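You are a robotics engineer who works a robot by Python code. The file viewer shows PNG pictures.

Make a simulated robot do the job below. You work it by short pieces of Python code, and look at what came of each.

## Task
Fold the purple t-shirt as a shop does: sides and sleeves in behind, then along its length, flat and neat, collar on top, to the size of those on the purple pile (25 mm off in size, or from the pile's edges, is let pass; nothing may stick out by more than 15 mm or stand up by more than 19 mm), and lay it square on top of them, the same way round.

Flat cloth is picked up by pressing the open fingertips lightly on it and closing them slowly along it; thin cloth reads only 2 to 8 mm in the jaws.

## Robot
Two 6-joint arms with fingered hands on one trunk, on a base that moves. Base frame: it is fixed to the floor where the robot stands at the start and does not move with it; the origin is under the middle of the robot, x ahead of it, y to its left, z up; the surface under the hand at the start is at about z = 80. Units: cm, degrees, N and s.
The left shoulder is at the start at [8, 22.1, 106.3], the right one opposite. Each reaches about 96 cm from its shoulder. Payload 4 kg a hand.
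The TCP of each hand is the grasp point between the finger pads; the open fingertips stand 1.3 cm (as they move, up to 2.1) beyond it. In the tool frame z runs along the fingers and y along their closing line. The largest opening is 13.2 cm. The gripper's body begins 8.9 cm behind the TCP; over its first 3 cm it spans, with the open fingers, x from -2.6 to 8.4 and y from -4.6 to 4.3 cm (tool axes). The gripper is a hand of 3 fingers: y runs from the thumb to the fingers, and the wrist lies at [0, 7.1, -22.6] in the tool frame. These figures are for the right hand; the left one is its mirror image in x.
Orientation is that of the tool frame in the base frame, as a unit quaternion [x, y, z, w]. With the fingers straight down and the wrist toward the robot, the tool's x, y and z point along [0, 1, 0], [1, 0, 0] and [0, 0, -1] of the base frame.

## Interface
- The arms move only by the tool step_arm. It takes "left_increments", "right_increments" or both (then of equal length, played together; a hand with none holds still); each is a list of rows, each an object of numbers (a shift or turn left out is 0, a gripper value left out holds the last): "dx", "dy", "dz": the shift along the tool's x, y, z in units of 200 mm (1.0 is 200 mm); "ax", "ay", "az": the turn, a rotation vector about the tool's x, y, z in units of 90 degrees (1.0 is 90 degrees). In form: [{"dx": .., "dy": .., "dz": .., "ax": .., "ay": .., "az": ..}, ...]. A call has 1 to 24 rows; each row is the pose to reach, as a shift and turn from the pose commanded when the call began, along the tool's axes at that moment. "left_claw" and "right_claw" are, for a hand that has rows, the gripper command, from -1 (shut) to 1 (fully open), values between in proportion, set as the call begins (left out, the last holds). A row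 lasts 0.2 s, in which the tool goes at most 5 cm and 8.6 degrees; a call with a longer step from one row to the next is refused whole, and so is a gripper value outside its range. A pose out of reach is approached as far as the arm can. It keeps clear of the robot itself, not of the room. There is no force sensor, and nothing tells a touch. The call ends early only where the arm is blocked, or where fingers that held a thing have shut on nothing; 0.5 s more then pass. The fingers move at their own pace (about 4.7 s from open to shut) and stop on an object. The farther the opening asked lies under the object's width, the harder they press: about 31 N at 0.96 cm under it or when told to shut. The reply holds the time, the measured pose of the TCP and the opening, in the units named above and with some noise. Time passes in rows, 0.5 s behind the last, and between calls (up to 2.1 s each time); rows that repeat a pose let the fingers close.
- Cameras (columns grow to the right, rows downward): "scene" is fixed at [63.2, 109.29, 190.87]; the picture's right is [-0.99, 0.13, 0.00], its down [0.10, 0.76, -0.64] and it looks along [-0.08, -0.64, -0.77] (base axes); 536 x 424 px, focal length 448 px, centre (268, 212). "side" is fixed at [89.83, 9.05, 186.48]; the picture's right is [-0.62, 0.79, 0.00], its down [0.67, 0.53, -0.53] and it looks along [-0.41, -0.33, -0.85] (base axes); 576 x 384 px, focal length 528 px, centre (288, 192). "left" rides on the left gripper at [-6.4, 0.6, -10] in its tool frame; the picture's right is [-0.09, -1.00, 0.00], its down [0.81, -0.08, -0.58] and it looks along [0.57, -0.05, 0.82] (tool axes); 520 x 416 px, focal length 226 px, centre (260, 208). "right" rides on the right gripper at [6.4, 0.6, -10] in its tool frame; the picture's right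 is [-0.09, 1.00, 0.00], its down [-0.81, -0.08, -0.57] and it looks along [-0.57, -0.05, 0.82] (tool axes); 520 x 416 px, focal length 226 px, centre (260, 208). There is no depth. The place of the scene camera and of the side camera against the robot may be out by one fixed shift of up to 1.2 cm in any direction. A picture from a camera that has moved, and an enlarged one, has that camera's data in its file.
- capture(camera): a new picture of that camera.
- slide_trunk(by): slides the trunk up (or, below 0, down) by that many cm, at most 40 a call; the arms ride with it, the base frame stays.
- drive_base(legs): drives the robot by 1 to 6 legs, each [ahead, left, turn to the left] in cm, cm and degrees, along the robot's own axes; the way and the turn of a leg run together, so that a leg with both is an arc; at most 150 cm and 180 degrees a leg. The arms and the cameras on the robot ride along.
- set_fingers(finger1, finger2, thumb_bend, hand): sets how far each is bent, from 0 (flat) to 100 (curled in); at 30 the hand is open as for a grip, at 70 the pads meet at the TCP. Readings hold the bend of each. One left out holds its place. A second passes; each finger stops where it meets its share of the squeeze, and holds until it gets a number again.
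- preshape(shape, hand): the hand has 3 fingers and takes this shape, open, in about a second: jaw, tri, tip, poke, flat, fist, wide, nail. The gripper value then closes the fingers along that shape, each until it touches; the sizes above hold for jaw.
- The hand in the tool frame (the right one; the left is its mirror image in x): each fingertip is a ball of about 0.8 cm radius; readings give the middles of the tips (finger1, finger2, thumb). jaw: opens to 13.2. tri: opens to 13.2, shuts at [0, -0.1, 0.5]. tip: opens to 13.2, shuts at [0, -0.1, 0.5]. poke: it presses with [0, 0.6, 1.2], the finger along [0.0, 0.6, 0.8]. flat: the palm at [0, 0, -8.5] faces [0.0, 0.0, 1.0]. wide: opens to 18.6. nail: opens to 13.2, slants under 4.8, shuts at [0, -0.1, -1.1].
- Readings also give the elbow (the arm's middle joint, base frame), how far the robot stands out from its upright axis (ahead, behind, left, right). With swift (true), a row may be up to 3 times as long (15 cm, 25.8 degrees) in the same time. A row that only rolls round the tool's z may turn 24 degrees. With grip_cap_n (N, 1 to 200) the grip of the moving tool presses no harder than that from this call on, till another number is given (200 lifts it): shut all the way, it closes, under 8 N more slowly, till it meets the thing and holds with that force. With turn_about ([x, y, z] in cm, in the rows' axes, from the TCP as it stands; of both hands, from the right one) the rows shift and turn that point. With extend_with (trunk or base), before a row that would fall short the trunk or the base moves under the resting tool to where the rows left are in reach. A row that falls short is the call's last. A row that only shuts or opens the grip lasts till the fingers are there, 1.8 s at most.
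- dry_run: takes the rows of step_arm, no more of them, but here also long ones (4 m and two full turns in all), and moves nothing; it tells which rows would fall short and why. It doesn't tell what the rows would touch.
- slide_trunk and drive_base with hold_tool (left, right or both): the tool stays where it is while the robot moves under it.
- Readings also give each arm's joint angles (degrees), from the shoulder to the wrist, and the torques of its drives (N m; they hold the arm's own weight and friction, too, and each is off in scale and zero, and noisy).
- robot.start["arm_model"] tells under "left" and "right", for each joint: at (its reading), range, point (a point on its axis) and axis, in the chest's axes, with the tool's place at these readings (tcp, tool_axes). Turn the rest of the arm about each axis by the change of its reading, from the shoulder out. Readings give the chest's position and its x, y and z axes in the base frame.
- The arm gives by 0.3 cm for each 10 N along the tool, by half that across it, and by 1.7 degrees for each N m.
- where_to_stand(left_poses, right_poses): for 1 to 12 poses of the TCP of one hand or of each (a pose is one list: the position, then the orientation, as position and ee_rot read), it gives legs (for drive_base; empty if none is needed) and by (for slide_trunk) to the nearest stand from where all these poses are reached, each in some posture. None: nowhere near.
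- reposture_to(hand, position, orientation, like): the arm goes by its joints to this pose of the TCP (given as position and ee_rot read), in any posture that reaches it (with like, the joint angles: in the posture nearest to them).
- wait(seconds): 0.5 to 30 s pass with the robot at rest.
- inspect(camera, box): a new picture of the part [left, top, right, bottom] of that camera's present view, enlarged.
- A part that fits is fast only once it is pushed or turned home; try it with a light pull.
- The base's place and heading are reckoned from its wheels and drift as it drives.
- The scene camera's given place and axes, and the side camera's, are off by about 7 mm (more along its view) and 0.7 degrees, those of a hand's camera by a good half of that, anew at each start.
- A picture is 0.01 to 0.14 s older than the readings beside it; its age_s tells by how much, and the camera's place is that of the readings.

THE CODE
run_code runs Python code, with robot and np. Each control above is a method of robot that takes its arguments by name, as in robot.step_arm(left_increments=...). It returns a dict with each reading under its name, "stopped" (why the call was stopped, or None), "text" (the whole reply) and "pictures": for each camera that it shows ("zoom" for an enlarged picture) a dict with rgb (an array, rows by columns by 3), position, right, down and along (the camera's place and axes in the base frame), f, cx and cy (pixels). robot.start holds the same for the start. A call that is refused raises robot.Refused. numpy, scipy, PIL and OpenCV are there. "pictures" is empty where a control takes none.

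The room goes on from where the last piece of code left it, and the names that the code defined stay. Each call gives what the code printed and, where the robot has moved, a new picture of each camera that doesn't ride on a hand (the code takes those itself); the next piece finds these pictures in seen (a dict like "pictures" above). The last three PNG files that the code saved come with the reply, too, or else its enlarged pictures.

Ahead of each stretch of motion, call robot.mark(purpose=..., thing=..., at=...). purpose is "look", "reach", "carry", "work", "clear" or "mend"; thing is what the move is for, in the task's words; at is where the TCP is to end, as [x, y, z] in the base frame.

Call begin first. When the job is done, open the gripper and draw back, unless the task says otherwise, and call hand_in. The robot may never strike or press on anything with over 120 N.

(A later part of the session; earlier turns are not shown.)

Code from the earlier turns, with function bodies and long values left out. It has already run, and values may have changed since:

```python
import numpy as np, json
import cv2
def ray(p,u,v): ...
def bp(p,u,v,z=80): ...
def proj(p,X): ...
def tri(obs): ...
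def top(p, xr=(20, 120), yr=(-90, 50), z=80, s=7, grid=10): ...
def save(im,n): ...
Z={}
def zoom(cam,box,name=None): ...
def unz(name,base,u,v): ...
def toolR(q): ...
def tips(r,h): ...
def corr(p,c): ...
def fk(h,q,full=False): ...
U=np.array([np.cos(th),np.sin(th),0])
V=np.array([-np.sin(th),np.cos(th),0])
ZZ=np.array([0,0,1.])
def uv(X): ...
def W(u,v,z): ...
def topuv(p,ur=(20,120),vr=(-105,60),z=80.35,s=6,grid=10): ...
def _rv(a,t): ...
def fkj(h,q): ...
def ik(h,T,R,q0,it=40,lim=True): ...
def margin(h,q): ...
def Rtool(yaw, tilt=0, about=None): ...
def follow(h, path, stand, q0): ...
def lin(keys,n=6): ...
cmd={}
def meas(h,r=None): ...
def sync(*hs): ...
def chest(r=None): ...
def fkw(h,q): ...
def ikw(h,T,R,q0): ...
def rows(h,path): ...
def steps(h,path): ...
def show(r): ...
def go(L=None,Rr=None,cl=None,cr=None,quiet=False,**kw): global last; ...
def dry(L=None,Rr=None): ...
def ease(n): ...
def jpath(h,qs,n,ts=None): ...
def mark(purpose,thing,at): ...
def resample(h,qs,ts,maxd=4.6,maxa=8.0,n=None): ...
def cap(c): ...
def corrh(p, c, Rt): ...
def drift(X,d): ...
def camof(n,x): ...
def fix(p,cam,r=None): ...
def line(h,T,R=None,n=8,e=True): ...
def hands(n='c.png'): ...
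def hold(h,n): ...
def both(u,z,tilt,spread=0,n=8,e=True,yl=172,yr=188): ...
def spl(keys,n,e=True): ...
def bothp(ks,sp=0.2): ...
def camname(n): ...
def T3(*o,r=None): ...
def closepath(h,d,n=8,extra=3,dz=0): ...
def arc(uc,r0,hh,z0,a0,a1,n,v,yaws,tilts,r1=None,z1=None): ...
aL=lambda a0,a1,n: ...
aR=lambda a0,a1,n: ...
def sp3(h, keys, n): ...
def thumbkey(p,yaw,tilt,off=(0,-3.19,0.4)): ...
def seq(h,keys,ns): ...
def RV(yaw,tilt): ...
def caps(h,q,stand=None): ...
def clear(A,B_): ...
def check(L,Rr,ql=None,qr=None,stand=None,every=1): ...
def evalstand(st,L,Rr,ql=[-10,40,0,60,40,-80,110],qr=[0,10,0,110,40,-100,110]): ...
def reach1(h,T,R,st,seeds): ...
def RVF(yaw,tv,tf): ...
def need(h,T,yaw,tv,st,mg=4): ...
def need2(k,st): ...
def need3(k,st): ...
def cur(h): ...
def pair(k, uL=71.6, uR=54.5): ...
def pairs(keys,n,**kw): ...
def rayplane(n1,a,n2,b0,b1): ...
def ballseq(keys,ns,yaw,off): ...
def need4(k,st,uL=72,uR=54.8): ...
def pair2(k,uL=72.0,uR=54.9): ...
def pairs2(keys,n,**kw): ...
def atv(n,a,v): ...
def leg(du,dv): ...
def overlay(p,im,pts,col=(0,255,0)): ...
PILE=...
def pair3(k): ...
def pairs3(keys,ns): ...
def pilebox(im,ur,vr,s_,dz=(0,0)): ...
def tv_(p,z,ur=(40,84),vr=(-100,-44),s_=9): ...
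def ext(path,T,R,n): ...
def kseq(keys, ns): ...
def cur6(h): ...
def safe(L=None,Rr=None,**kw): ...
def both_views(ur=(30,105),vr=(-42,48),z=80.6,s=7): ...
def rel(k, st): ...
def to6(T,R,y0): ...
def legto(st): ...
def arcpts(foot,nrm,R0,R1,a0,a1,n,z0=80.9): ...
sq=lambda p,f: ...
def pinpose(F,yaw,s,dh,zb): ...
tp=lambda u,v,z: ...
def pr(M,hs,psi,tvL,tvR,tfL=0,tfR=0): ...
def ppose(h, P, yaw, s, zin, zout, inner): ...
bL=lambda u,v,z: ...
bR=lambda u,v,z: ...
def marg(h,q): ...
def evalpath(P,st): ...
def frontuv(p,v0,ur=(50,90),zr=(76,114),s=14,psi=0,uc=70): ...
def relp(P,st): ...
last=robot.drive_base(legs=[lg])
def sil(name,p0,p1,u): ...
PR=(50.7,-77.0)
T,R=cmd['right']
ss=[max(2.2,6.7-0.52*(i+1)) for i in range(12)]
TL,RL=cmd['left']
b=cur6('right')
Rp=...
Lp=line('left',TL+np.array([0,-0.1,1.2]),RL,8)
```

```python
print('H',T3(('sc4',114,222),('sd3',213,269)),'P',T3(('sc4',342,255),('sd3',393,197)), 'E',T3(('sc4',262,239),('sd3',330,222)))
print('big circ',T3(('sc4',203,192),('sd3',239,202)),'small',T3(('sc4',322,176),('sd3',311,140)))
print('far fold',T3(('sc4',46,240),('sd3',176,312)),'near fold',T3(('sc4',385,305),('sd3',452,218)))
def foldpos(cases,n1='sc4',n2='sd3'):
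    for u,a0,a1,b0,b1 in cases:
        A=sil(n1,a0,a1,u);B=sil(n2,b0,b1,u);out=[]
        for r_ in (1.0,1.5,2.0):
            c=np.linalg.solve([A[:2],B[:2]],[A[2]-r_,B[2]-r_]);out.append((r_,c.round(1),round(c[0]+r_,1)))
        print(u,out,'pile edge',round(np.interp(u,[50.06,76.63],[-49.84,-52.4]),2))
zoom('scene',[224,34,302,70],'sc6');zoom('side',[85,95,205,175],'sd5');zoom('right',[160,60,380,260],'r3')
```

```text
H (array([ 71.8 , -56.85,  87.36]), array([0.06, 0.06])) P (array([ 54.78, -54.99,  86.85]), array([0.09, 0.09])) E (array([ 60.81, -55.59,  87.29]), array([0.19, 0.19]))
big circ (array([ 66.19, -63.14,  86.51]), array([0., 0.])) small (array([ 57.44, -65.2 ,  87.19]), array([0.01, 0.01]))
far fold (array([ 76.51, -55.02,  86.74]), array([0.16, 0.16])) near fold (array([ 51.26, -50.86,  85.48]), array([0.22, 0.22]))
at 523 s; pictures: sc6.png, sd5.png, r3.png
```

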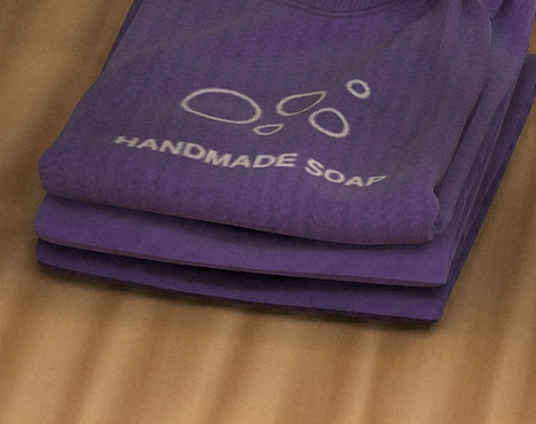

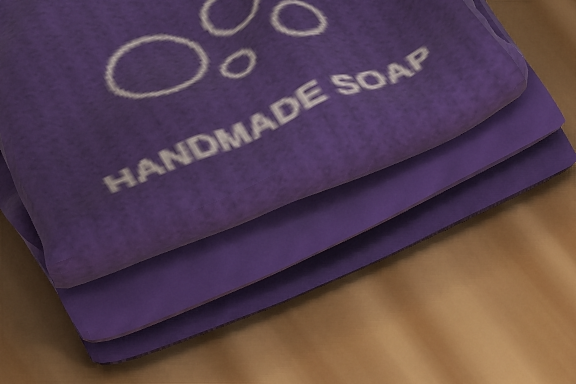

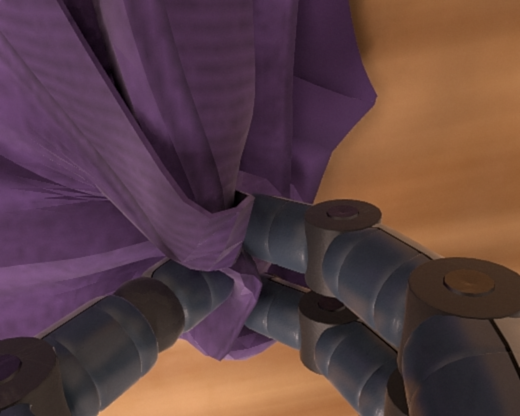

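```python
mark('work','purple t-shirt, draw the near shoulder over the hem',(50.4,-81,88))
TL,RL=cmd['left'];TR,RR=cmd['right']
r=safe(L=line('left',TL+np.array([0.1,0,-0.8]),RL,3),Rr=line('right',TR+np.array([0,-1.0,-0.6]),RR,3),quiet=True)
mark('clear','purple t-shirt',(70,-83,92))
TL,RL=cmd['left'];TR,RR=cmd['right']
ds=[(-0.3,0.1),(-0.8,0.4),(-1.1,1.2),(-1.0,2.6),(-0.8,3.8)]
r=safe(L=[(TL+np.array([0,a,b]),RL) for a,b in ds],Rr=[(TR+np.array([0,a,b]),RR) for a,b in ds],cl=0.1,cr=0.1)
H=hands()
zoom('scene',[222,5,312,75],'sc4');zoom('side',[45,35,225,175],'sd3')
```

```text
t 525.9 stopped None chest [ 27.1 -54.2 156.1] [12.22, -58.76, -41.0]
left [ 70.02 -83.3   91.63] err [ 0.03 -0.01 -0.14] 0.1 gap 7.36 bend [48.0, 48.0, 47.0] tips [[-1.18, 4.37, 0.63], [1.2, 4.42, 0.51], [-0.03, -4.53, 0.44]] 
   q [-28.8, 13.4, 0.0, 72.2, 29.7, -54.8, 131.6] tq [0.43, 14.35, -0.11, 6.92, 0.26, 0.37, 0.07]
right [ 50.31 -81.81  91.83] err [-0.12 -0.05 -0.03] 0.3 gap 7.2 bend [48.0, 48.0, 48.0] tips [[1.25, 4.45, 0.52], [-1.22, 4.55, 0.56], [-0.02, -4.53, 0.36]] 
   q [-6.8, -15.5, 0.0, 105.2, 33.4, -99.2, 79.4] tq [-0.02, 2.41, 0.83, 5.76, 0.3, -0.28, 0.21]
at 526 s; pictures: scene, side, c.png, sc4.png, sd3.png
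```

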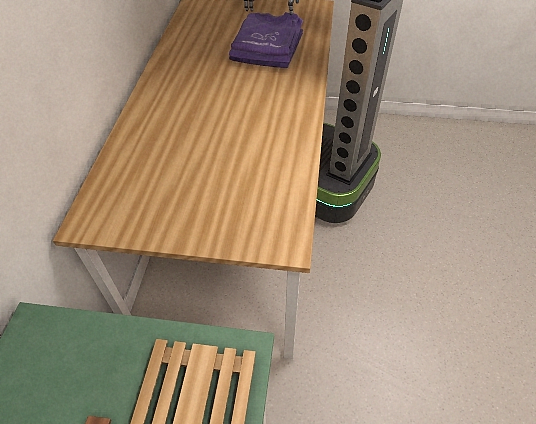

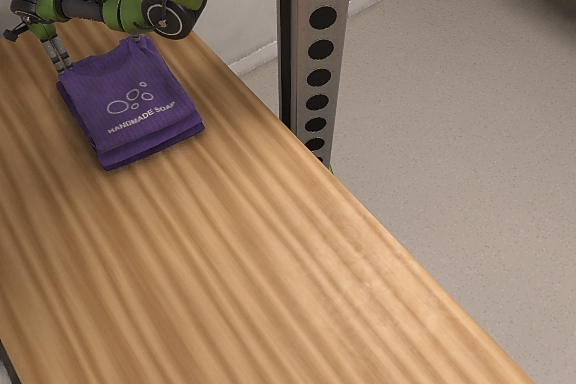

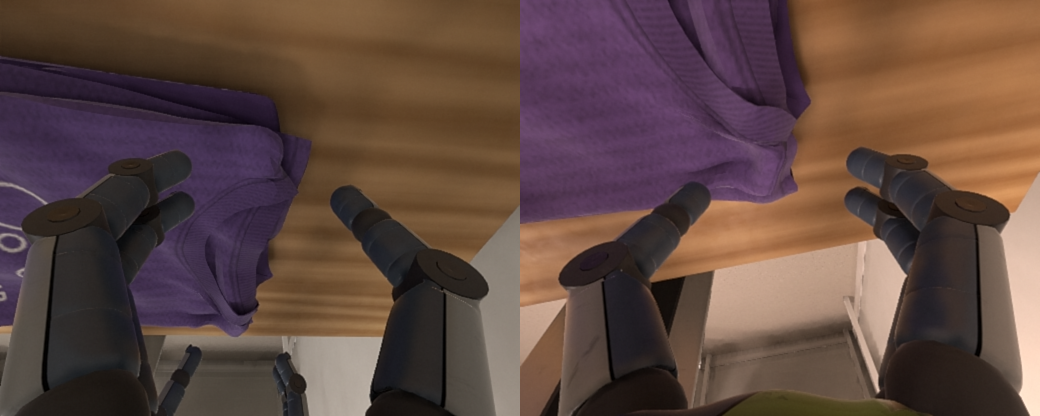

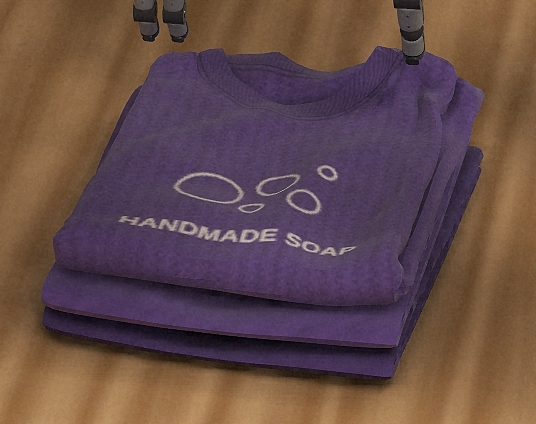

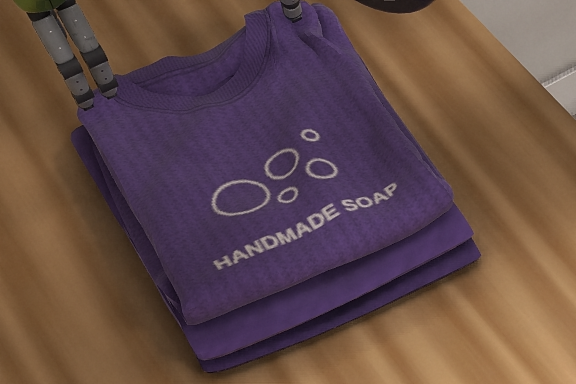

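```python
print('H',T3(('sc4',122,220),('sd3',217,265)),'P',T3(('sc4',350,251),('sd3',393,189)))
print('big circ',T3(('sc4',208,187),('sd3',240,198)),'small',T3(('sc4',327,172),('sd3',310,134)))
print('far fold',T3(('sc4',53,243),('sd3',181,308)),'near fold',T3(('sc4',396,298),('sd3',451,207)))
foldpos([(73,(75,270),(130,279),(200,321),(250,302)),(64,(180,287),(260,299),(280,287),(350,257)),(55,(300,304),(380,305),(380,246),(440,215))])
zoom('right',[160,40,330,220],'r3');zoom('left',[170,100,330,350],'l3')
a=tv_(fix(H['left'],'left'),86,ur=(42,82),vr=(-92,-62),s_=15);b=tv_(fix(H['right'],'right'),86.5,ur=(42,82),vr=(-92,-62),s_=15)
save(np.hstack([a,b]),'t.png')
```

```text
H (array([ 71.28, -57.05,  87.4 ]), array([0., 0.])) P (array([ 54.27, -55.92,  86.68]), array([0.05, 0.05]))
big circ (array([ 65.89, -63.33,  86.77]), array([0.07, 0.07])) small (array([ 57.14, -65.97,  87.12]), array([0., 0.]))
far fold (array([ 76.01, -55.37,  86.39]), array([0.25, 0.25])) near fold (array([ 50.58, -52.16,  85.3 ]), array([0.21, 0.21]))
73 [(1.0, array([-55.3,  85.2]), np.float64(-54.3)), (1.5, array([-55.6,  85.5]), np.float64(-54.1)), (2.0, array([-56. ,  85.9]), np.float64(-54.0))] pile edge -52.05
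64 [(1.0, array([-54.8,  84.5]), np.float64(-53.8)), (1.5, array([-55.1,  84.9]), np.float64(-53.6)), (2.0, array([-55.5,  85.3]), np.float64(-53.5))] pile edge -51.18
55 [(1.0, array([-53.3,  85.1]), np.float64(-52.3)), (1.5, array([-53.7,  85.5]), np.float64(-52.2)), (2.0, array([-54. ,  85.9]), np.float64(-52.0))] pile edge -50.32
at 526 s; pictures: r3.png, l3.png, t.png
```

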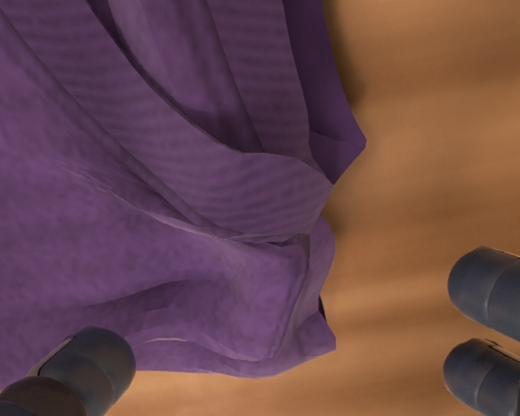

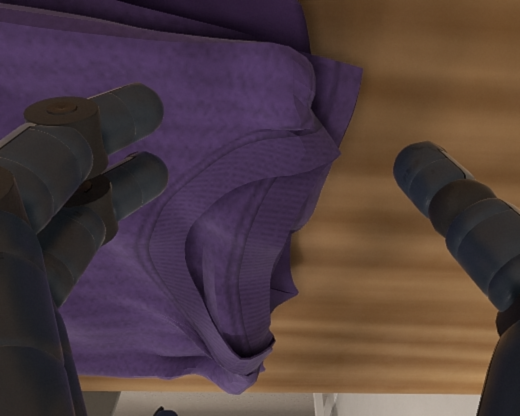

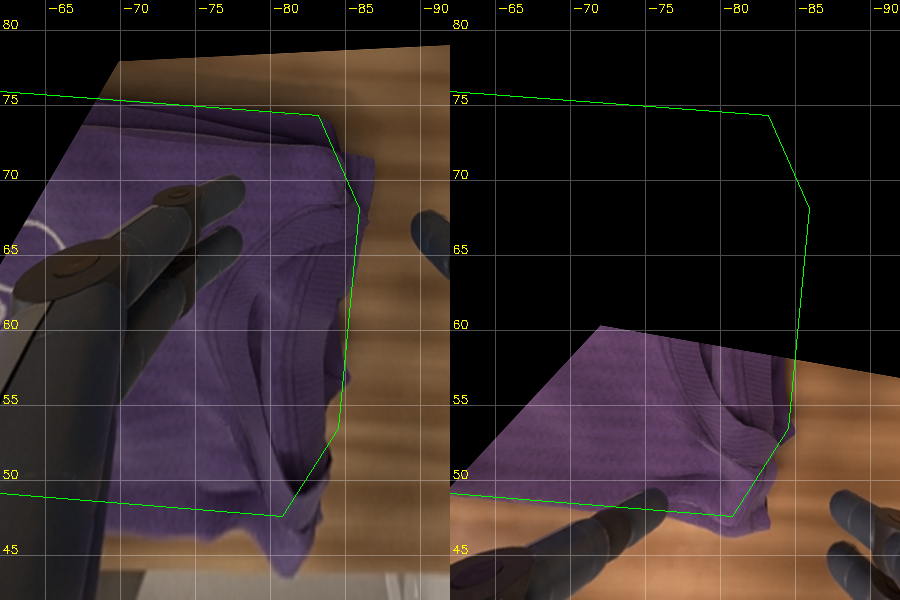

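```python
zoom('left',[190,270,290,350],'l4');zoom('scene',[270,8,310,40],'sc6');zoom('side',[110,32,170,72],'sd5')
```

```text
at 526 s; pictures: l4.png, sc6.png, sd5.png
```

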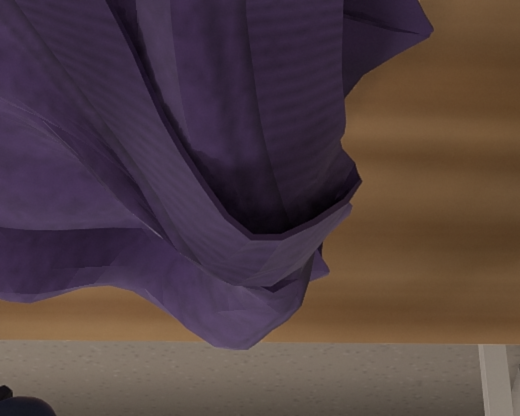

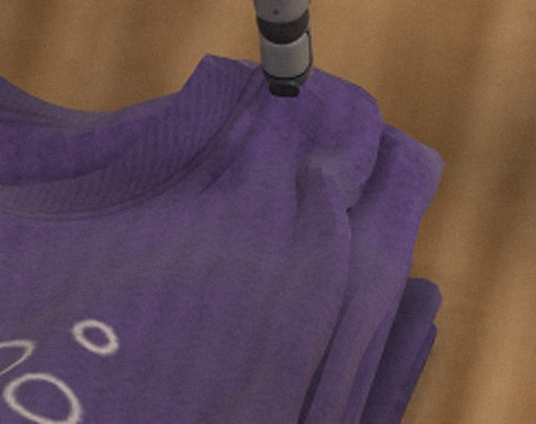

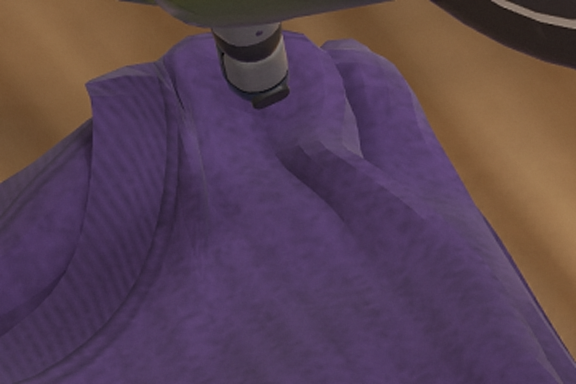

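```python
print('shoulder corner',T3(('r3',272,358),('l4',240,348)))
print('tip',T3(('r3',331,183),('l4',352,205)))
print('band kink',T3(('r3',245,153),('l4',252,237)),T3(('sc6',206,55),('sd5',87,83)))
print('collar base',T3(('r3',306,237),('l4',300,278)))
print('hem corner',T3(('r3',335,349),('l4',329,271)))
print('side ridge',T3(('sc6',312,158),('sd5',308,148)))
print('shoulder fixed',T3(('sc6',374,100),('sd5',318,48)),'hem fixed',T3(('sc6',441,160),('sd5',385,60)))
```

```text
shoulder corner (array([ 48.01, -81.32,  88.13]), array([0.14, 0.14]))
tip (array([ 52.6 , -83.86,  87.31]), array([0.02, 0.02]))
band kink (array([ 54.15, -81.82,  88.93]), array([0.01, 0.01])) (array([ 55.11, -81.59,  89.07]), array([0.02, 0.02]))
collar base (array([ 51.72, -82.83,  88.45]), array([0.03, 0.03]))
hem corner (array([ 45.85, -83.47,  85.13]), array([0.11, 0.11]))
side ridge (array([ 50.96, -77.15,  87.77]), array([0.12, 0.12]))
shoulder fixed (array([ 49.07, -79.49,  88.73]), array([0.17, 0.17])) hem fixed (array([ 46.73, -81.13,  85.84]), array([0.18, 0.18]))
at 526 s; pictures: none, as the robot has not moved
```

```python
OFFRF=(0,4.5,0.54)
b=cur6('right');br=cmd['right'][0]+cmd['right'][1]@np.array(OFFRF);print(br,np.round(b,1))
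Rp=ballseq([(*br,b[4]),(51.2,-80.5,91.0,-6),(51.4,-78.3,89.0,-14),(51.4,-79.0,86.6,-15),(51.3,-82,86.0,-15),(51.2,-85,85.8,-15),(51.2,-86,89.5,-15)],[3,2,2,3,3,2],265,OFFRF)
check(hold('left',len(Rp)),Rp,every=3)
mark('work','purple t-shirt, smooth the near shoulder',Rp[-1][0])
r=safe(Rr=Rp)
H=hands()
zoom('left',[190,270,290,350],'l4');zoom('right',[160,40,380,260],'r3')
```

```text
[ 49.98599398 -86.27131219  91.76568085] [ 50.4 -81.8  91.9 264.5   5.5  -2.4]
[ 70.  -83.3  91.8] [-29.  14.  72.  30. -55. 131.] 0.0 [ -8. -16. 105.  37. -97.  79.] 0.0 clr 6.1 elb [ 51. -48. 121.] [ 18. -75. 119.]
[ 70.  -83.3  91.8] [-29.  14.  72.  30. -55. 131.] 0.0 [ -9. -14. 100.  49. -97.  79.] 0.0 clr 6.1 elb [ 51. -48. 121.] [ 19. -76. 119.]
[ 70.  -83.3  91.8] [-29.  14.  72.  30. -55. 131.] 0.0 [ -6. -12.  91.  52. -97.  73.] 0.0 clr 6.6 elb [ 51. -48. 121.] [ 20. -76. 119.]
[ 70.  -83.3  91.8] [-29.  14.  72.  30. -55. 131.] 0.0 [  -0.  -10.   88.   50. -100.   69.] 0.0 clr 6.3 elb [ 51. -48. 121.] [ 22. -76. 119.]
[ 70.  -83.3  91.8] [-29.  14.  72.  30. -55. 131.] 0.0 [   5.   -8.   86.   49. -104.   65.] 0.0 clr 6.5 elb [ 51. -48. 121.] [ 23. -77. 118.]
[ 70.  -83.3  91.8] [-29.  14.  72.  30. -55. 131.] 0.0 [   6.   -9.   93.   50. -109.   69.] 0.0 clr 5.6 elb [ 51. -48. 121.] [ 23. -76. 118.]
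t 529.4 stopped None chest [ 27.1 -54.2 156.1] [12.22, -58.76, -41.0]
left [ 69.98 -83.32  91.67] err [-0.01 -0.03 -0.1 ] 0.1 gap 7.36 bend [48.0, 48.0, 47.0] tips [[-1.18, 4.37, 0.63], [1.2, 4.42, 0.51], [-0.03, -4.53, 0.44]] 
   q [-28.9, 13.3, 0.0, 72.3, 29.6, -54.8, 131.7] tq [0.1, 14.45, 0.14, 6.46, 0.38, 0.41, 0.05]
right [ 51.53 -81.85  91.16] err [-0.06 -0.04 -0.02] 0.2 gap 7.25 bend [48.0, 48.0, 48.0] tips [[1.17, 4.46, 0.61], [-1.31, 4.41, 0.52], [-0.02, -4.53, 0.36]] 
   q [6.5, -9.0, 0.0, 93.1, 49.6, -109.5, 69.0] tq [0.78, 4.34, 0.03, 5.4, 0.53, -0.52, 0.15]
at 530 s; pictures: scene, side, c.png, l4.png, r3.png
```

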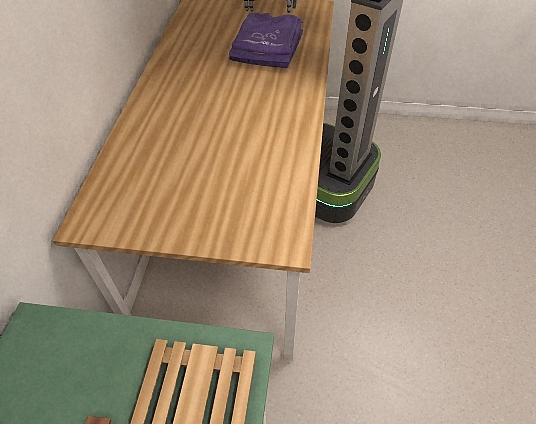

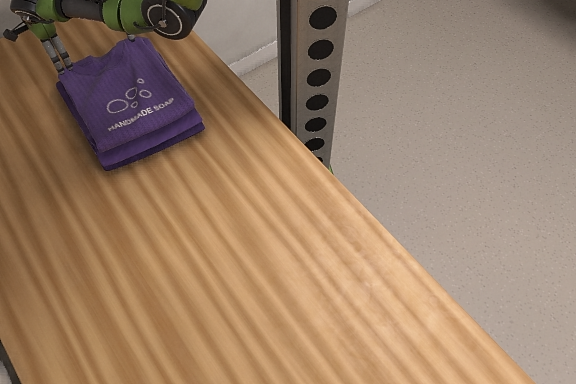

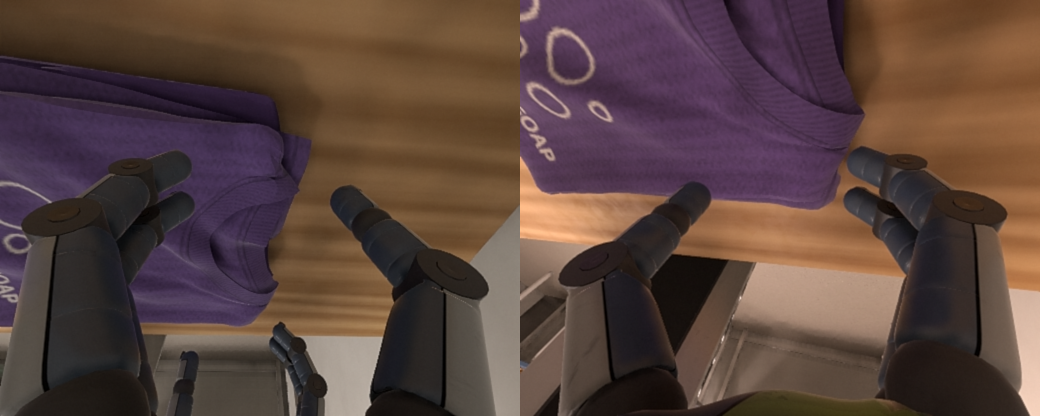

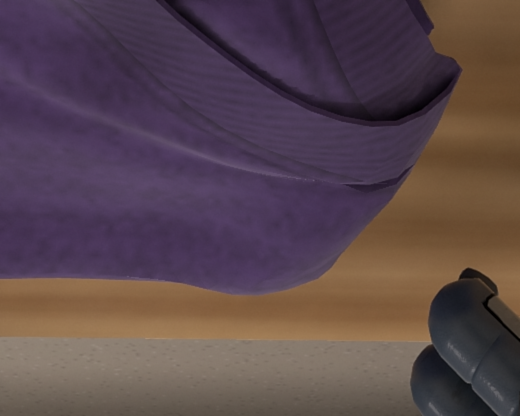

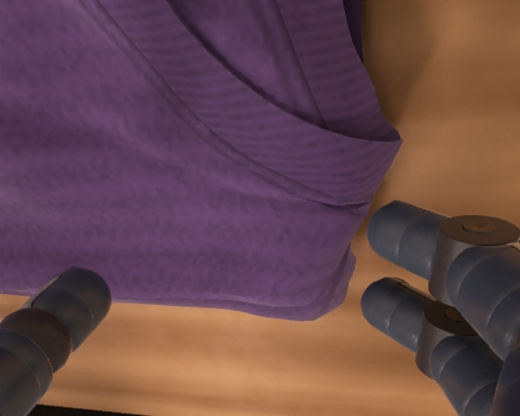

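```python
print('tip',T3(('r3',402,139),('l4',461,70)),'collar base',T3(('r3',370,202),('l4',411,168)))
print('shoulder corner',T3(('r3',322,312),('l4',322,276)))
zoom('scene',[222,5,312,75],'sc4');zoom('side',[45,30,225,175],'sd3')
a=tv_(fix(Z['sc4'],'scene'),86.5,ur=(42,82),vr=(-92,-42),s_=10);b=tv_(fix(Z['sd3'],'side'),86.5,ur=(42,82),vr=(-92,-42),s_=10)
save(np.hstack([a,b]),'t.png')
```

```text
tip (array([ 53.45, -86.37,  84.52]), array([0.05, 0.05])) collar base (array([ 51.88, -85.31,  86.02]), array([0.02, 0.02]))
shoulder corner (array([ 47.29, -83.38,  86.08]), array([0.01, 0.01]))
at 530 s; pictures: sc4.png, sd3.png, t.png
```

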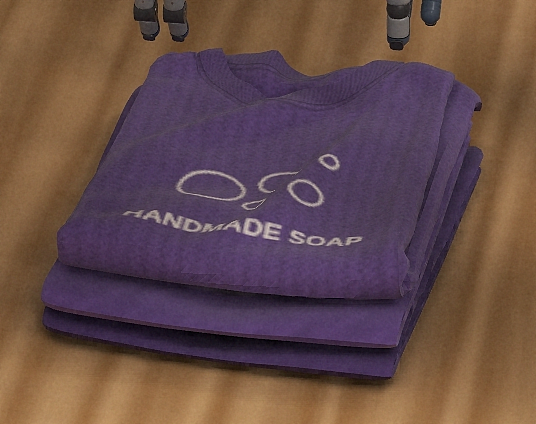

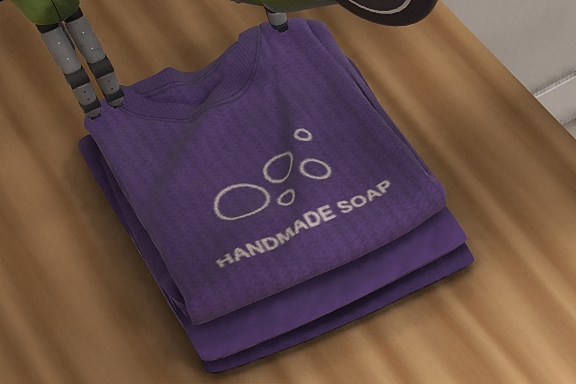

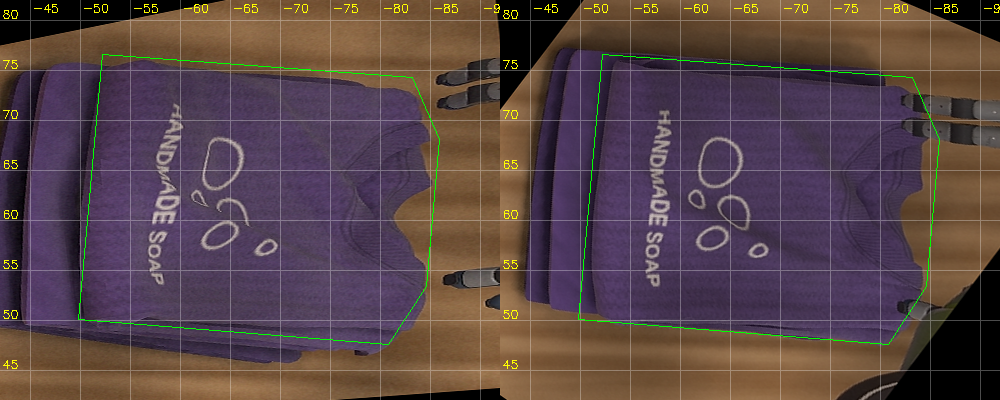

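```python
def avgzoom(cam,box,n=3):
    ps=[robot.inspect(camera=cam,box=box)['pictures']['zoom'] for _ in range(n)]
    p=dict(ps[0]);p['rgb']=np.mean([q['rgb'].astype(np.float32) for q in ps],0);return fix(p,cam)
def warp(ps,X):
    out=np.zeros(X.shape[:2],np.float32);w=np.zeros_like(out)
    for p in ps:
        q=proj(p,X).astype(np.float32);g=p['g'];Hh,Wd=g.shape
        m=np.clip(np.minimum(np.minimum(q[...,0],Wd-q[...,0]),np.minimum(q[...,1],Hh-q[...,1]))/10,0,1)
        out+=m*cv2.remap(g,q[...,0]-0.5,q[...,1]-0.5,cv2.INTER_LINEAR);w+=m
    return out/np.maximum(w,1e-6),w>0.2
def grab(n=3):
    A=[avgzoom('scene',[222,5,312,75],n)]
    B=[avgzoom('side',b,n) for b in([50,30,146,94],[116,30,212,94],[55,80,151,144],[120,80,216,144],[75,115,171,179])]
    for p in A+B:p['g']=np.log(np.asarray(p['rgb'],np.float32).mean(2)+5)
    return A,B
def hmap(A,B,ur=(44,80),vr=(-90,-47),s=8,zs=np.arange(82.4,90.5,0.12),win=1.0,lo=0.12,hi=0.6):
    us=ur[1]-np.arange(int((ur[1]-ur[0])*s))/s;vs=vr[1]-np.arange(int((vr[1]-vr[0])*s))/s
    G=lambda a,k:cv2.GaussianBlur(a,(0,0),k*s);C=[]
    for z in zs:
        X=us[:,None,None]*U+vs[None,:,None]*V+ZZ*z
        a,_=warp(A,X);b,_=warp(B,X);a=G(a,lo)-G(a,hi);b=G(b,lo)-G(b,hi)
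        a=a/np.sqrt(G(a*a,0.6)+1e-6);b=b/np.sqrt(G(b*b,0.6)+1e-6)
        C.append(G(a*b,win)/np.sqrt(G(a*a,win)*G(b*b,win)+1e-9))
    C=np.array(C);C=cv2.GaussianBlur(C.reshape(len(zs),-1),(1,5),1.0).reshape(C.shape)
    return us,vs,zs[C.argmax(0)],C.max(0),C
A,B=grab()
us,vs,Zm,Cm,C=hmap(A,B)
def showh(us,vs,Zm,Cm,thr=0.3,name='h.png'):
    im=cv2.applyColorMap(np.clip((Zm-83)/7*255,0,255).astype(np.uint8),cv2.COLORMAP_TURBO)[...,::-1].copy();im[Cm<thr]=0
    im=cv2.resize(im,None,fx=2.5,fy=2.5,interpolation=cv2.INTER_NEAREST)
    for i in range(12,len(us),20):
        for j in range(12,len(vs),20):
            if Cm[i,j]>=thr:cv2.putText(im,'%.1f'%(Zm[i,j]-80),(int(j*2.5)-12,int(i*2.5)+4),0,0.42,(0,0,0),1)
    s=2.5/abs(us[1]-us[0]);pts=np.array([[(vs[0]-p[1])*s,(us[0]-p[0])*s] for p in PILE],np.int32);cv2.polylines(im,[pts],True,(255,255,255),1)
    save(im,name)
showh(us,vs,Zm,Cm)
```

```text
at 530 s; pictures: h.png
```

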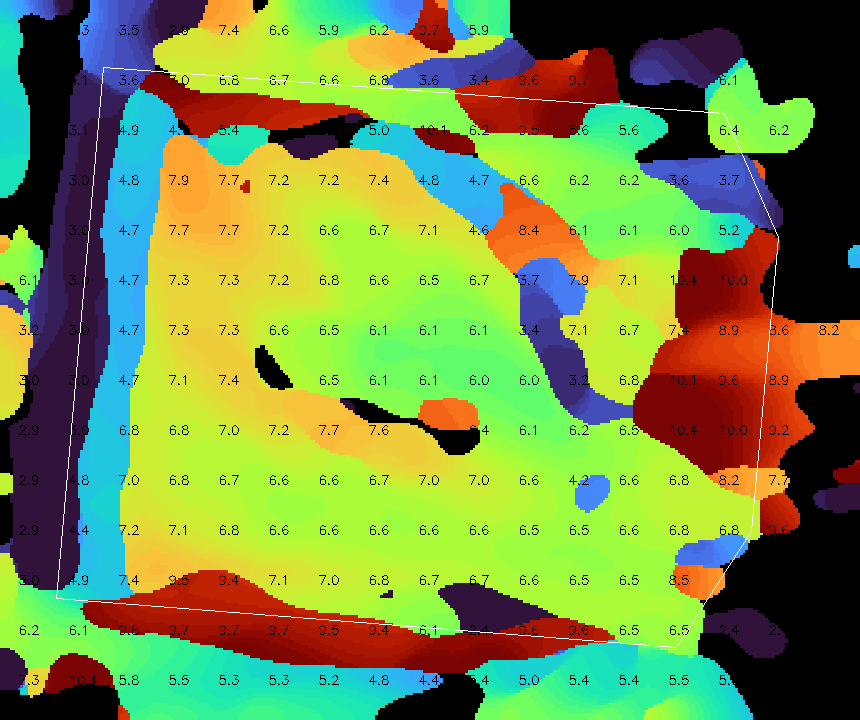

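```python
zoom('scene',[226,40,266,68],'sc6');zoom('side',[92,125,152,172],'sd5');zoom('scene',[260,42,300,70],'sc7')
```

```text
at 530 s; pictures: sc6.png, sd5.png, sc7.png
```

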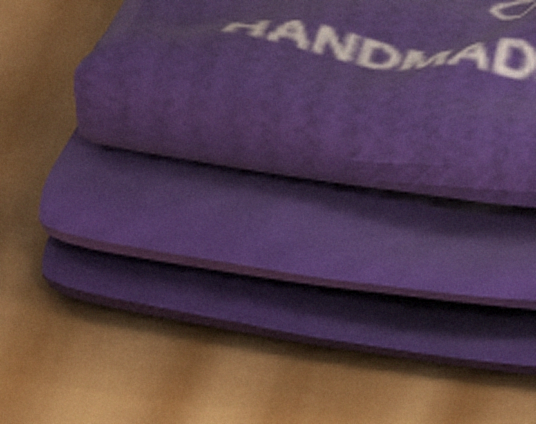

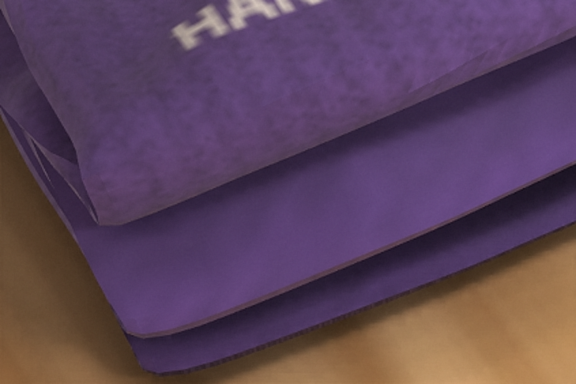

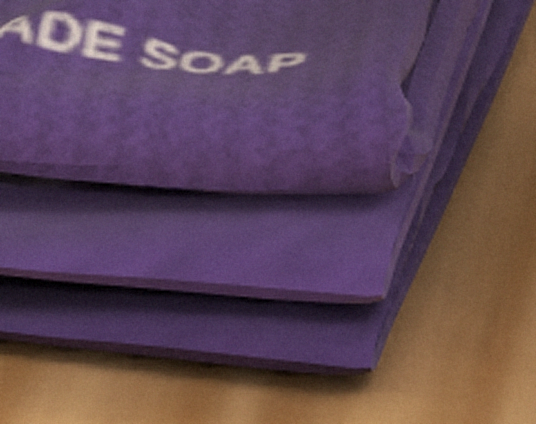

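```python
zoom('side',[145,95,210,150],'sd6');zoom('scene',[280,12,310,62],'sc8')
```

```text
at 530 s; pictures: sd6.png, sc8.png
```

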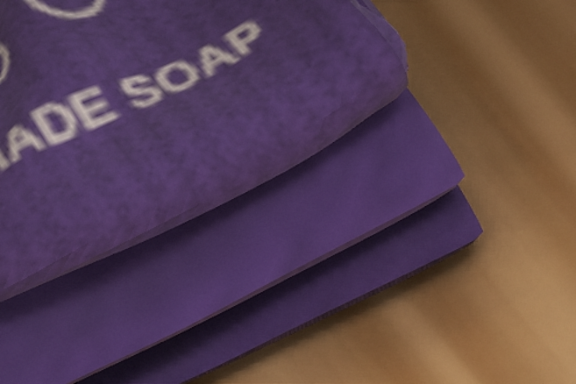

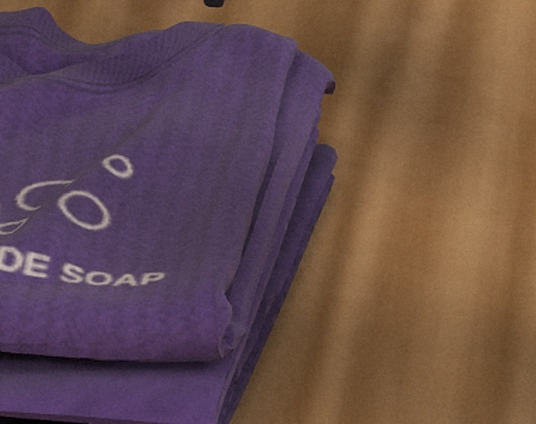

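```python
foldpos([(73.5,(100,142),(220,165),(130,220),(260,168)),(67,(300,179),(480,202),(380,119),(560,43))],'sc6','sd5')
foldpos([(60,(20,175),(160,186),(20,292),(200,215)),(53.5,(240,192),(380,191),(280,171),(380,110))],'sc7','sd6')
print('pile far',T3(('sc6',46,228),('sd5',130,332)),'pile near',T3(('sc7',384,296),('sd6',463,177)))
print('low pile far',T3(('sc6',47,280),('sd5',150,371)),'low pile near',T3(('sc7',373,369),('sd6',481,235)))
print('far upper kink',T3(('sc6',77,66),('sd5',77,148)),'far lower',T3(('sc6',82,135),('sd5',102,223)))
print('near lower',T3(('sc7',396,187),('sd6',406,88)))
```

```text
73.5 [(1.0, array([-55. ,  85.7]), np.float64(-54.0)), (1.5, array([-55.3,  86.1]), np.float64(-53.8)), (2.0, array([-55.7,  86.5]), np.float64(-53.7))] pile edge -52.1
67 [(1.0, array([-54.3,  85.4]), np.float64(-53.3)), (1.5, array([-54.7,  85.8]), np.float64(-53.2)), (2.0, array([-55. ,  86.2]), np.float64(-53.0))] pile edge -51.47
60 [(1.0, array([-53.3,  85.6]), np.float64(-52.3)), (1.5, array([-53.7,  86. ]), np.float64(-52.2)), (2.0, array([-54. ,  86.4]), np.float64(-52.0))] pile edge -50.8
53.5 [(1.0, array([-53.3,  85.7]), np.float64(-52.3)), (1.5, array([-53.6,  86.1]), np.float64(-52.1)), (2.0, array([-54. ,  86.5]), np.float64(-52.0))] pile edge -50.17
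pile far (array([ 76.66, -52.64,  82.94]), array([0.05, 0.05])) pile near (array([ 50.09, -49.73,  83.19]), array([0.07, 0.07]))
low pile far (array([ 76.71, -52.4 ,  81.18]), array([0.03, 0.03])) low pile near (array([ 50.32, -48.62,  81.18]), array([0.11, 0.11]))
far upper kink (array([ 75.55, -55.6 ,  87.33]), array([0.31, 0.31])) far lower (array([ 75.72, -54.99,  84.98]), array([0.02, 0.02]))
near lower (array([ 50.11, -53.07,  85.03]), array([0.08, 0.08]))
at 530 s; pictures: none, as the robot has not moved
```

```python
OFFLF=(0,4.4,0.57)
a=cur6('left');bl=cmd['left'][0]+cmd['left'][1]@np.array(OFFLF);print(bl,np.round(a,1))
Lp=ballseq([(*bl,a[4]),(70.0,-79.6,87.6,13),(70.0,-80.3,85.85,14),(69.9,-83.0,85.75,14)],[3,2,4],86,OFFLF)
check(Lp,hold('right',len(Lp)),every=3)
mark('work','purple t-shirt, smooth the far shoulder',Lp[-1][0])
r=safe(L=Lp)
H=hands()
zoom('scene',[222,5,312,75],'sc4');zoom('side',[45,30,225,175],'sd3')
```

```text
[ 70.2225882  -78.90682099  91.10827741] [ 70.  -83.3  91.8  87.    1.2  -0.1]
[ 69.8 -83.4  90.9] [-27.  11.  72.  37. -51. 124.] 0.0 [   6.   -9.   93.   50. -109.   69.] 0.0 clr 5.5 elb [ 50. -47. 120.] [ 23. -76. 118.]
[ 69.7 -84.   88.1] [-26.  11.  66.  51. -43. 110.] 0.0 [   6.   -9.   93.   50. -109.   69.] 0.0 clr 5.8 elb [ 50. -46. 120.] [ 23. -76. 118.]
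[ 69.7 -85.5  87.4] [-27.  13.  61.  53. -41. 108.] 0.0 [   6.   -9.   93.   50. -109.   69.] 0.0 clr 5.5 elb [ 51. -48. 121.] [ 23. -76. 118.]
[ 69.6 -87.1  87.4] [-28.  15.  58.  53. -39. 108.] 0.0 [   6.   -9.   93.   50. -109.   69.] 0.0 clr 5.2 elb [ 52. -49. 121.] [ 23. -76. 118.]
t 531.8 stopped None chest [ 27.1 -54.2 156.1] [12.22, -58.76, -41.0]
left [ 69.61 -87.14  87.25] err [ 0.02 -0.02 -0.11] 0.4 gap 7.36 bend [48.0, 48.0, 47.0] tips [[-1.11, 4.4, 0.49], [1.17, 4.45, 0.61], [-0.03, -4.53, 0.44]] 
   q [-28.5, 15.4, 0.0, 58.1, 52.2, -39.2, 108.7] tq [-0.82, 13.44, 0.25, 5.73, 0.53, 0.42, -0.05]
right [ 51.54 -81.87  91.13] err [-0.05 -0.06 -0.05] 0.2 gap 7.25 bend [48.0, 48.0, 48.0] tips [[1.17, 4.46, 0.61], [-1.31, 4.41, 0.52], [-0.02, -4.53, 0.36]] 
   q [6.5, -9.0, 0.0, 93.0, 49.6, -109.5, 69.0] tq [0.26, 3.79, 0.3, 5.2, 0.48, -0.48, 0.15]
at 532 s; pictures: scene, side, c.png, sc4.png, sd3.png
```

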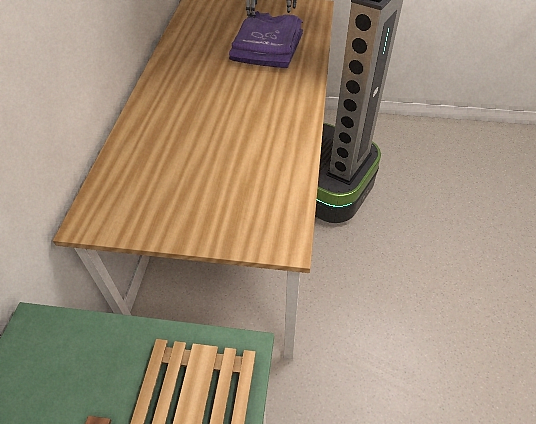

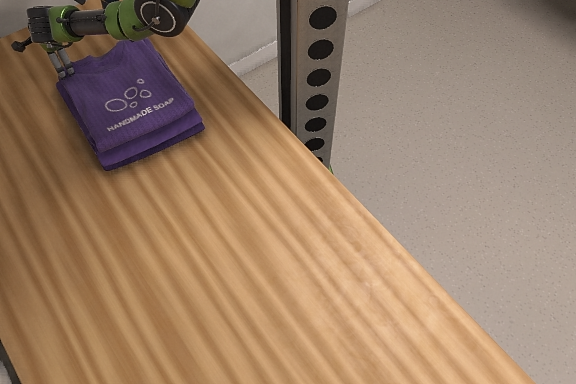

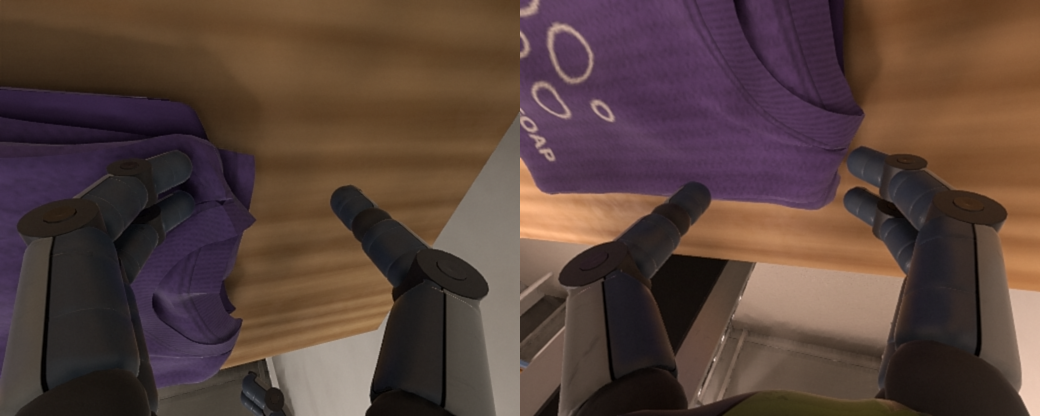

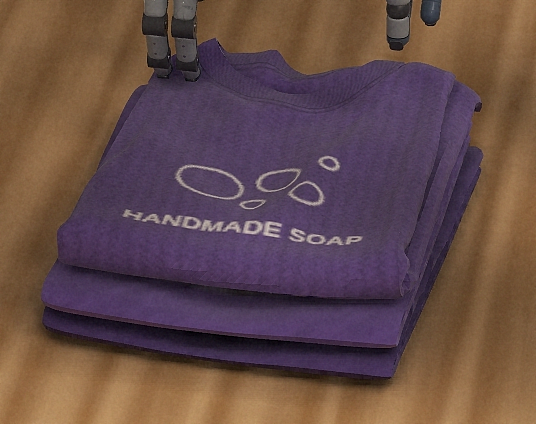

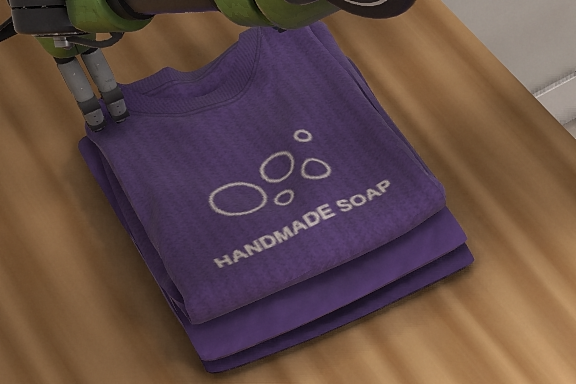

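```python
Lp=ballseq([(69.9,-83.0,85.75,14),(69.9,-85.3,85.7,14),(69.9,-87.6,85.7,13),(70.0,-88.2,89.5,10)],[3,3,3],86,OFFLF)
check(Lp,hold('right',len(Lp)),every=3)
mark('work','purple t-shirt, smooth the far shoulder',Lp[-1][0])
r=safe(L=Lp)
H=hands()
zoom('scene',[222,5,312,75],'sc4');zoom('side',[45,30,225,175],'sd3')
```

```text
[ 69.6 -87.9  87.3] [-29.  17.  56.  53. -38. 108.] 0.0 [   6.   -9.   93.   50. -109.   69.] 0.0 clr 5.1 elb [ 52. -50. 121.] [ 23. -76. 118.]
[ 69.6 -90.3  87.3] [-31.  21.  49.  55. -36. 106.] 0.0 [   6.   -9.   93.   50. -109.   69.] 0.0 clr 4.9 elb [ 53. -52. 123.] [ 23. -76. 118.]
[ 69.6 -92.1  87.8] [-32.  25.  45.  53. -35. 109.] 0.0 [   6.   -9.   93.   50. -109.   69.] 0.0 clr 5.0 elb [ 54. -54. 124.] [ 23. -76. 118.]
[ 69.7 -92.4  90.8] [-33.  24.  53.  42. -40. 121.] 0.0 [   6.   -9.   93.   50. -109.   69.] 0.0 clr 5.7 elb [ 53. -54. 123.] [ 23. -76. 118.]
t 534.3 stopped None chest [ 27.1 -54.2 156.1] [12.22, -58.76, -41.0]
left [ 69.72 -92.53  90.67] err [ 0.03 -0.1  -0.15] 0.3 gap 7.33 bend [48.0, 48.0, 47.0] tips [[-1.11, 4.4, 0.49], [1.17, 4.45, 0.61], [-0.03, -4.53, 0.44]] 
   q [-32.8, 23.9, 0.0, 52.9, 41.6, -40.3, 121.1] tq [-0.74, 16.95, 0.5, 6.58, 0.27, 0.36, 0.08]
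right [ 51.52 -81.87  91.13] err [-0.07 -0.06 -0.05] 0.3 gap 7.25 bend [48.0, 48.0, 48.0] tips [[1.17, 4.46, 0.61], [-1.31, 4.41, 0.52], [-0.02, -4.53, 0.36]] 
   q [6.5, -9.0, 0.0, 93.0, 49.6, -109.5, 69.0] tq [0.55, 4.53, 0.14, 5.31, 0.47, -0.42, 0.13]
at 534 s; pictures: scene, side, c.png, sc4.png, sd3.png
```

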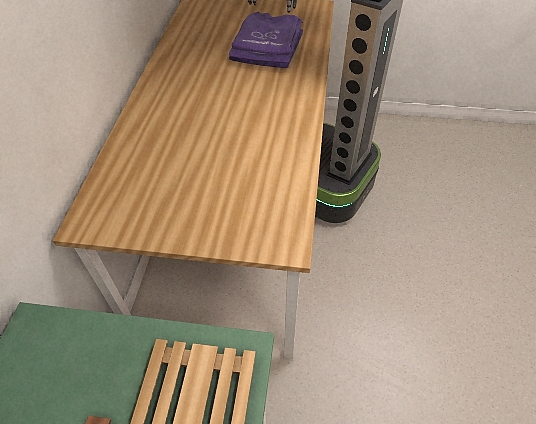

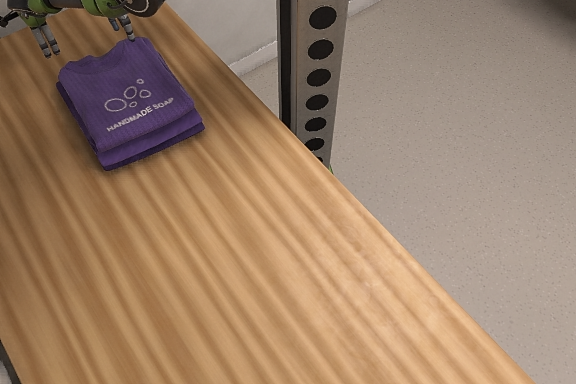

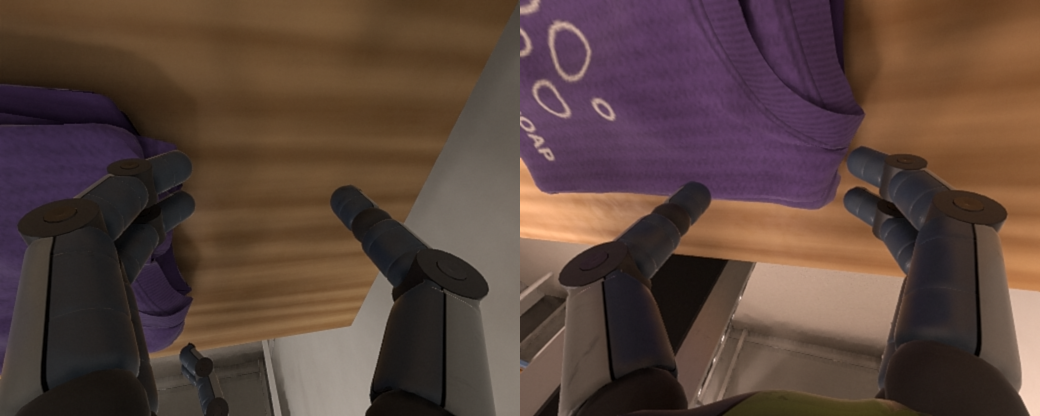

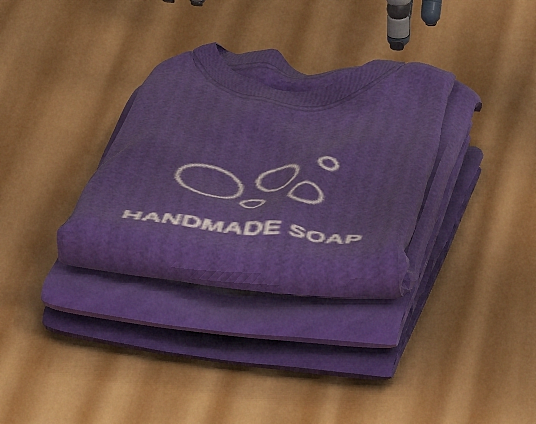

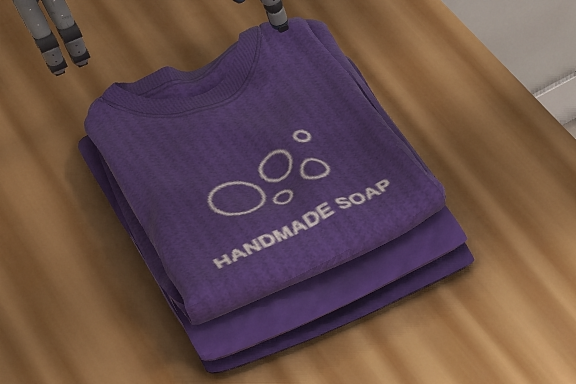

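```python
def foldplan(PL,PR,zl=(85.55,84.2),zr=(85.45,84.1)):
    L=[ppose('left',PL,85.3,s,*zl,'t') for s in (6.6,4.5,2.8)];Rr=[ppose('right',PR,265.3,s,*zr,'f') for s in (6.6,4.5,2.8)]
    up=lambda p,d:(p[0]+np.array(d),p[1])
    L=[up(L[0],(0,1.5,5)),up(L[0],(0,1.5,5))]+L+[up(L[-1],(0.3,4,1))];Rr=[up(Rr[0],(0,1.5,5)),up(Rr[0],(0,1.5,5))]+Rr+[up(Rr[-1],(0.3,4,1))]
    return dict(L=L,Rr=Rr)
P=foldplan((72.3,-57.2),(52.0,-55.0))
o,Rc=chest();hd=np.degrees(np.arctan2(Rc[1,0],Rc[0,0]));print(o,hd)
for dv in (0,6,12,18,24):
    for u0,h_ in ((27.1,-26.3),(27.1,-15),(22,-26.3)):
        print(dv,u0,h_,[float(x) for x in evalpath(P,(u0,-54.2+dv,156.1,h_))])
```

```text
[ 27.14424582 -54.24757708 156.12      ] -26.318297988274256
0 27.1 -26.3 [0.0, 24.6, -3.4]
0 27.1 -15 [0.0, 24.0, -1.7]
0 22 -26.3 [0.0, 25.4, -3.1]
6 27.1 -26.3 [0.0, 34.4, 0.1]
6 27.1 -15 [0.01, 29.5, 1.4]
6 22 -26.3 [0.01, 33.8, -0.1]
12 27.1 -26.3 [0.01, 39.9, 3.3]
12 27.1 -15 [0.01, 36.6, 4.1]
12 22 -26.3 [0.01, 38.2, 2.6]
18 27.1 -26.3 [0.01, 35.6, 5.9]
18 27.1 -15 [0.01, 38.2, 6.3]
18 22 -26.3 [0.0, 34.1, 5.1]
24 27.1 -26.3 [0.01, 30.4, 7.1]
24 27.1 -15 [0.0, 32.3, 7.1]
24 22 -26.3 [0.01, 29.5, 6.9]
at 534 s; pictures: none, as the robot has not moved
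```

```python
mark('reach','purple t-shirt, its fold',(72.6,-51,92))
Lp=kseq([cur6('left'),(70.3,-87,92.8,85.5,5,0),(71,-82,93.5,85.3,3,0)],[2,2]);Rp=kseq([cur6('right'),(51.7,-80.5,92.8,265.2,-8,0),(52,-79,93.5,265.3,0,0)],[2,2])
r=safe(L=Lp,Rr=Rp,quiet=True)
H=hands()
a=tv_(fix(H['left'],'left'),86,ur=(42,82),vr=(-92,-62),s_=15);b=tv_(fix(H['right'],'right'),86,ur=(42,82),vr=(-92,-62),s_=15)
save(np.hstack([a,b]),'t.png');zoom('left',[190,90,350,330],'l3')
```

```text
at 536 s; pictures: scene, side, c.png, t.png, l3.png
```

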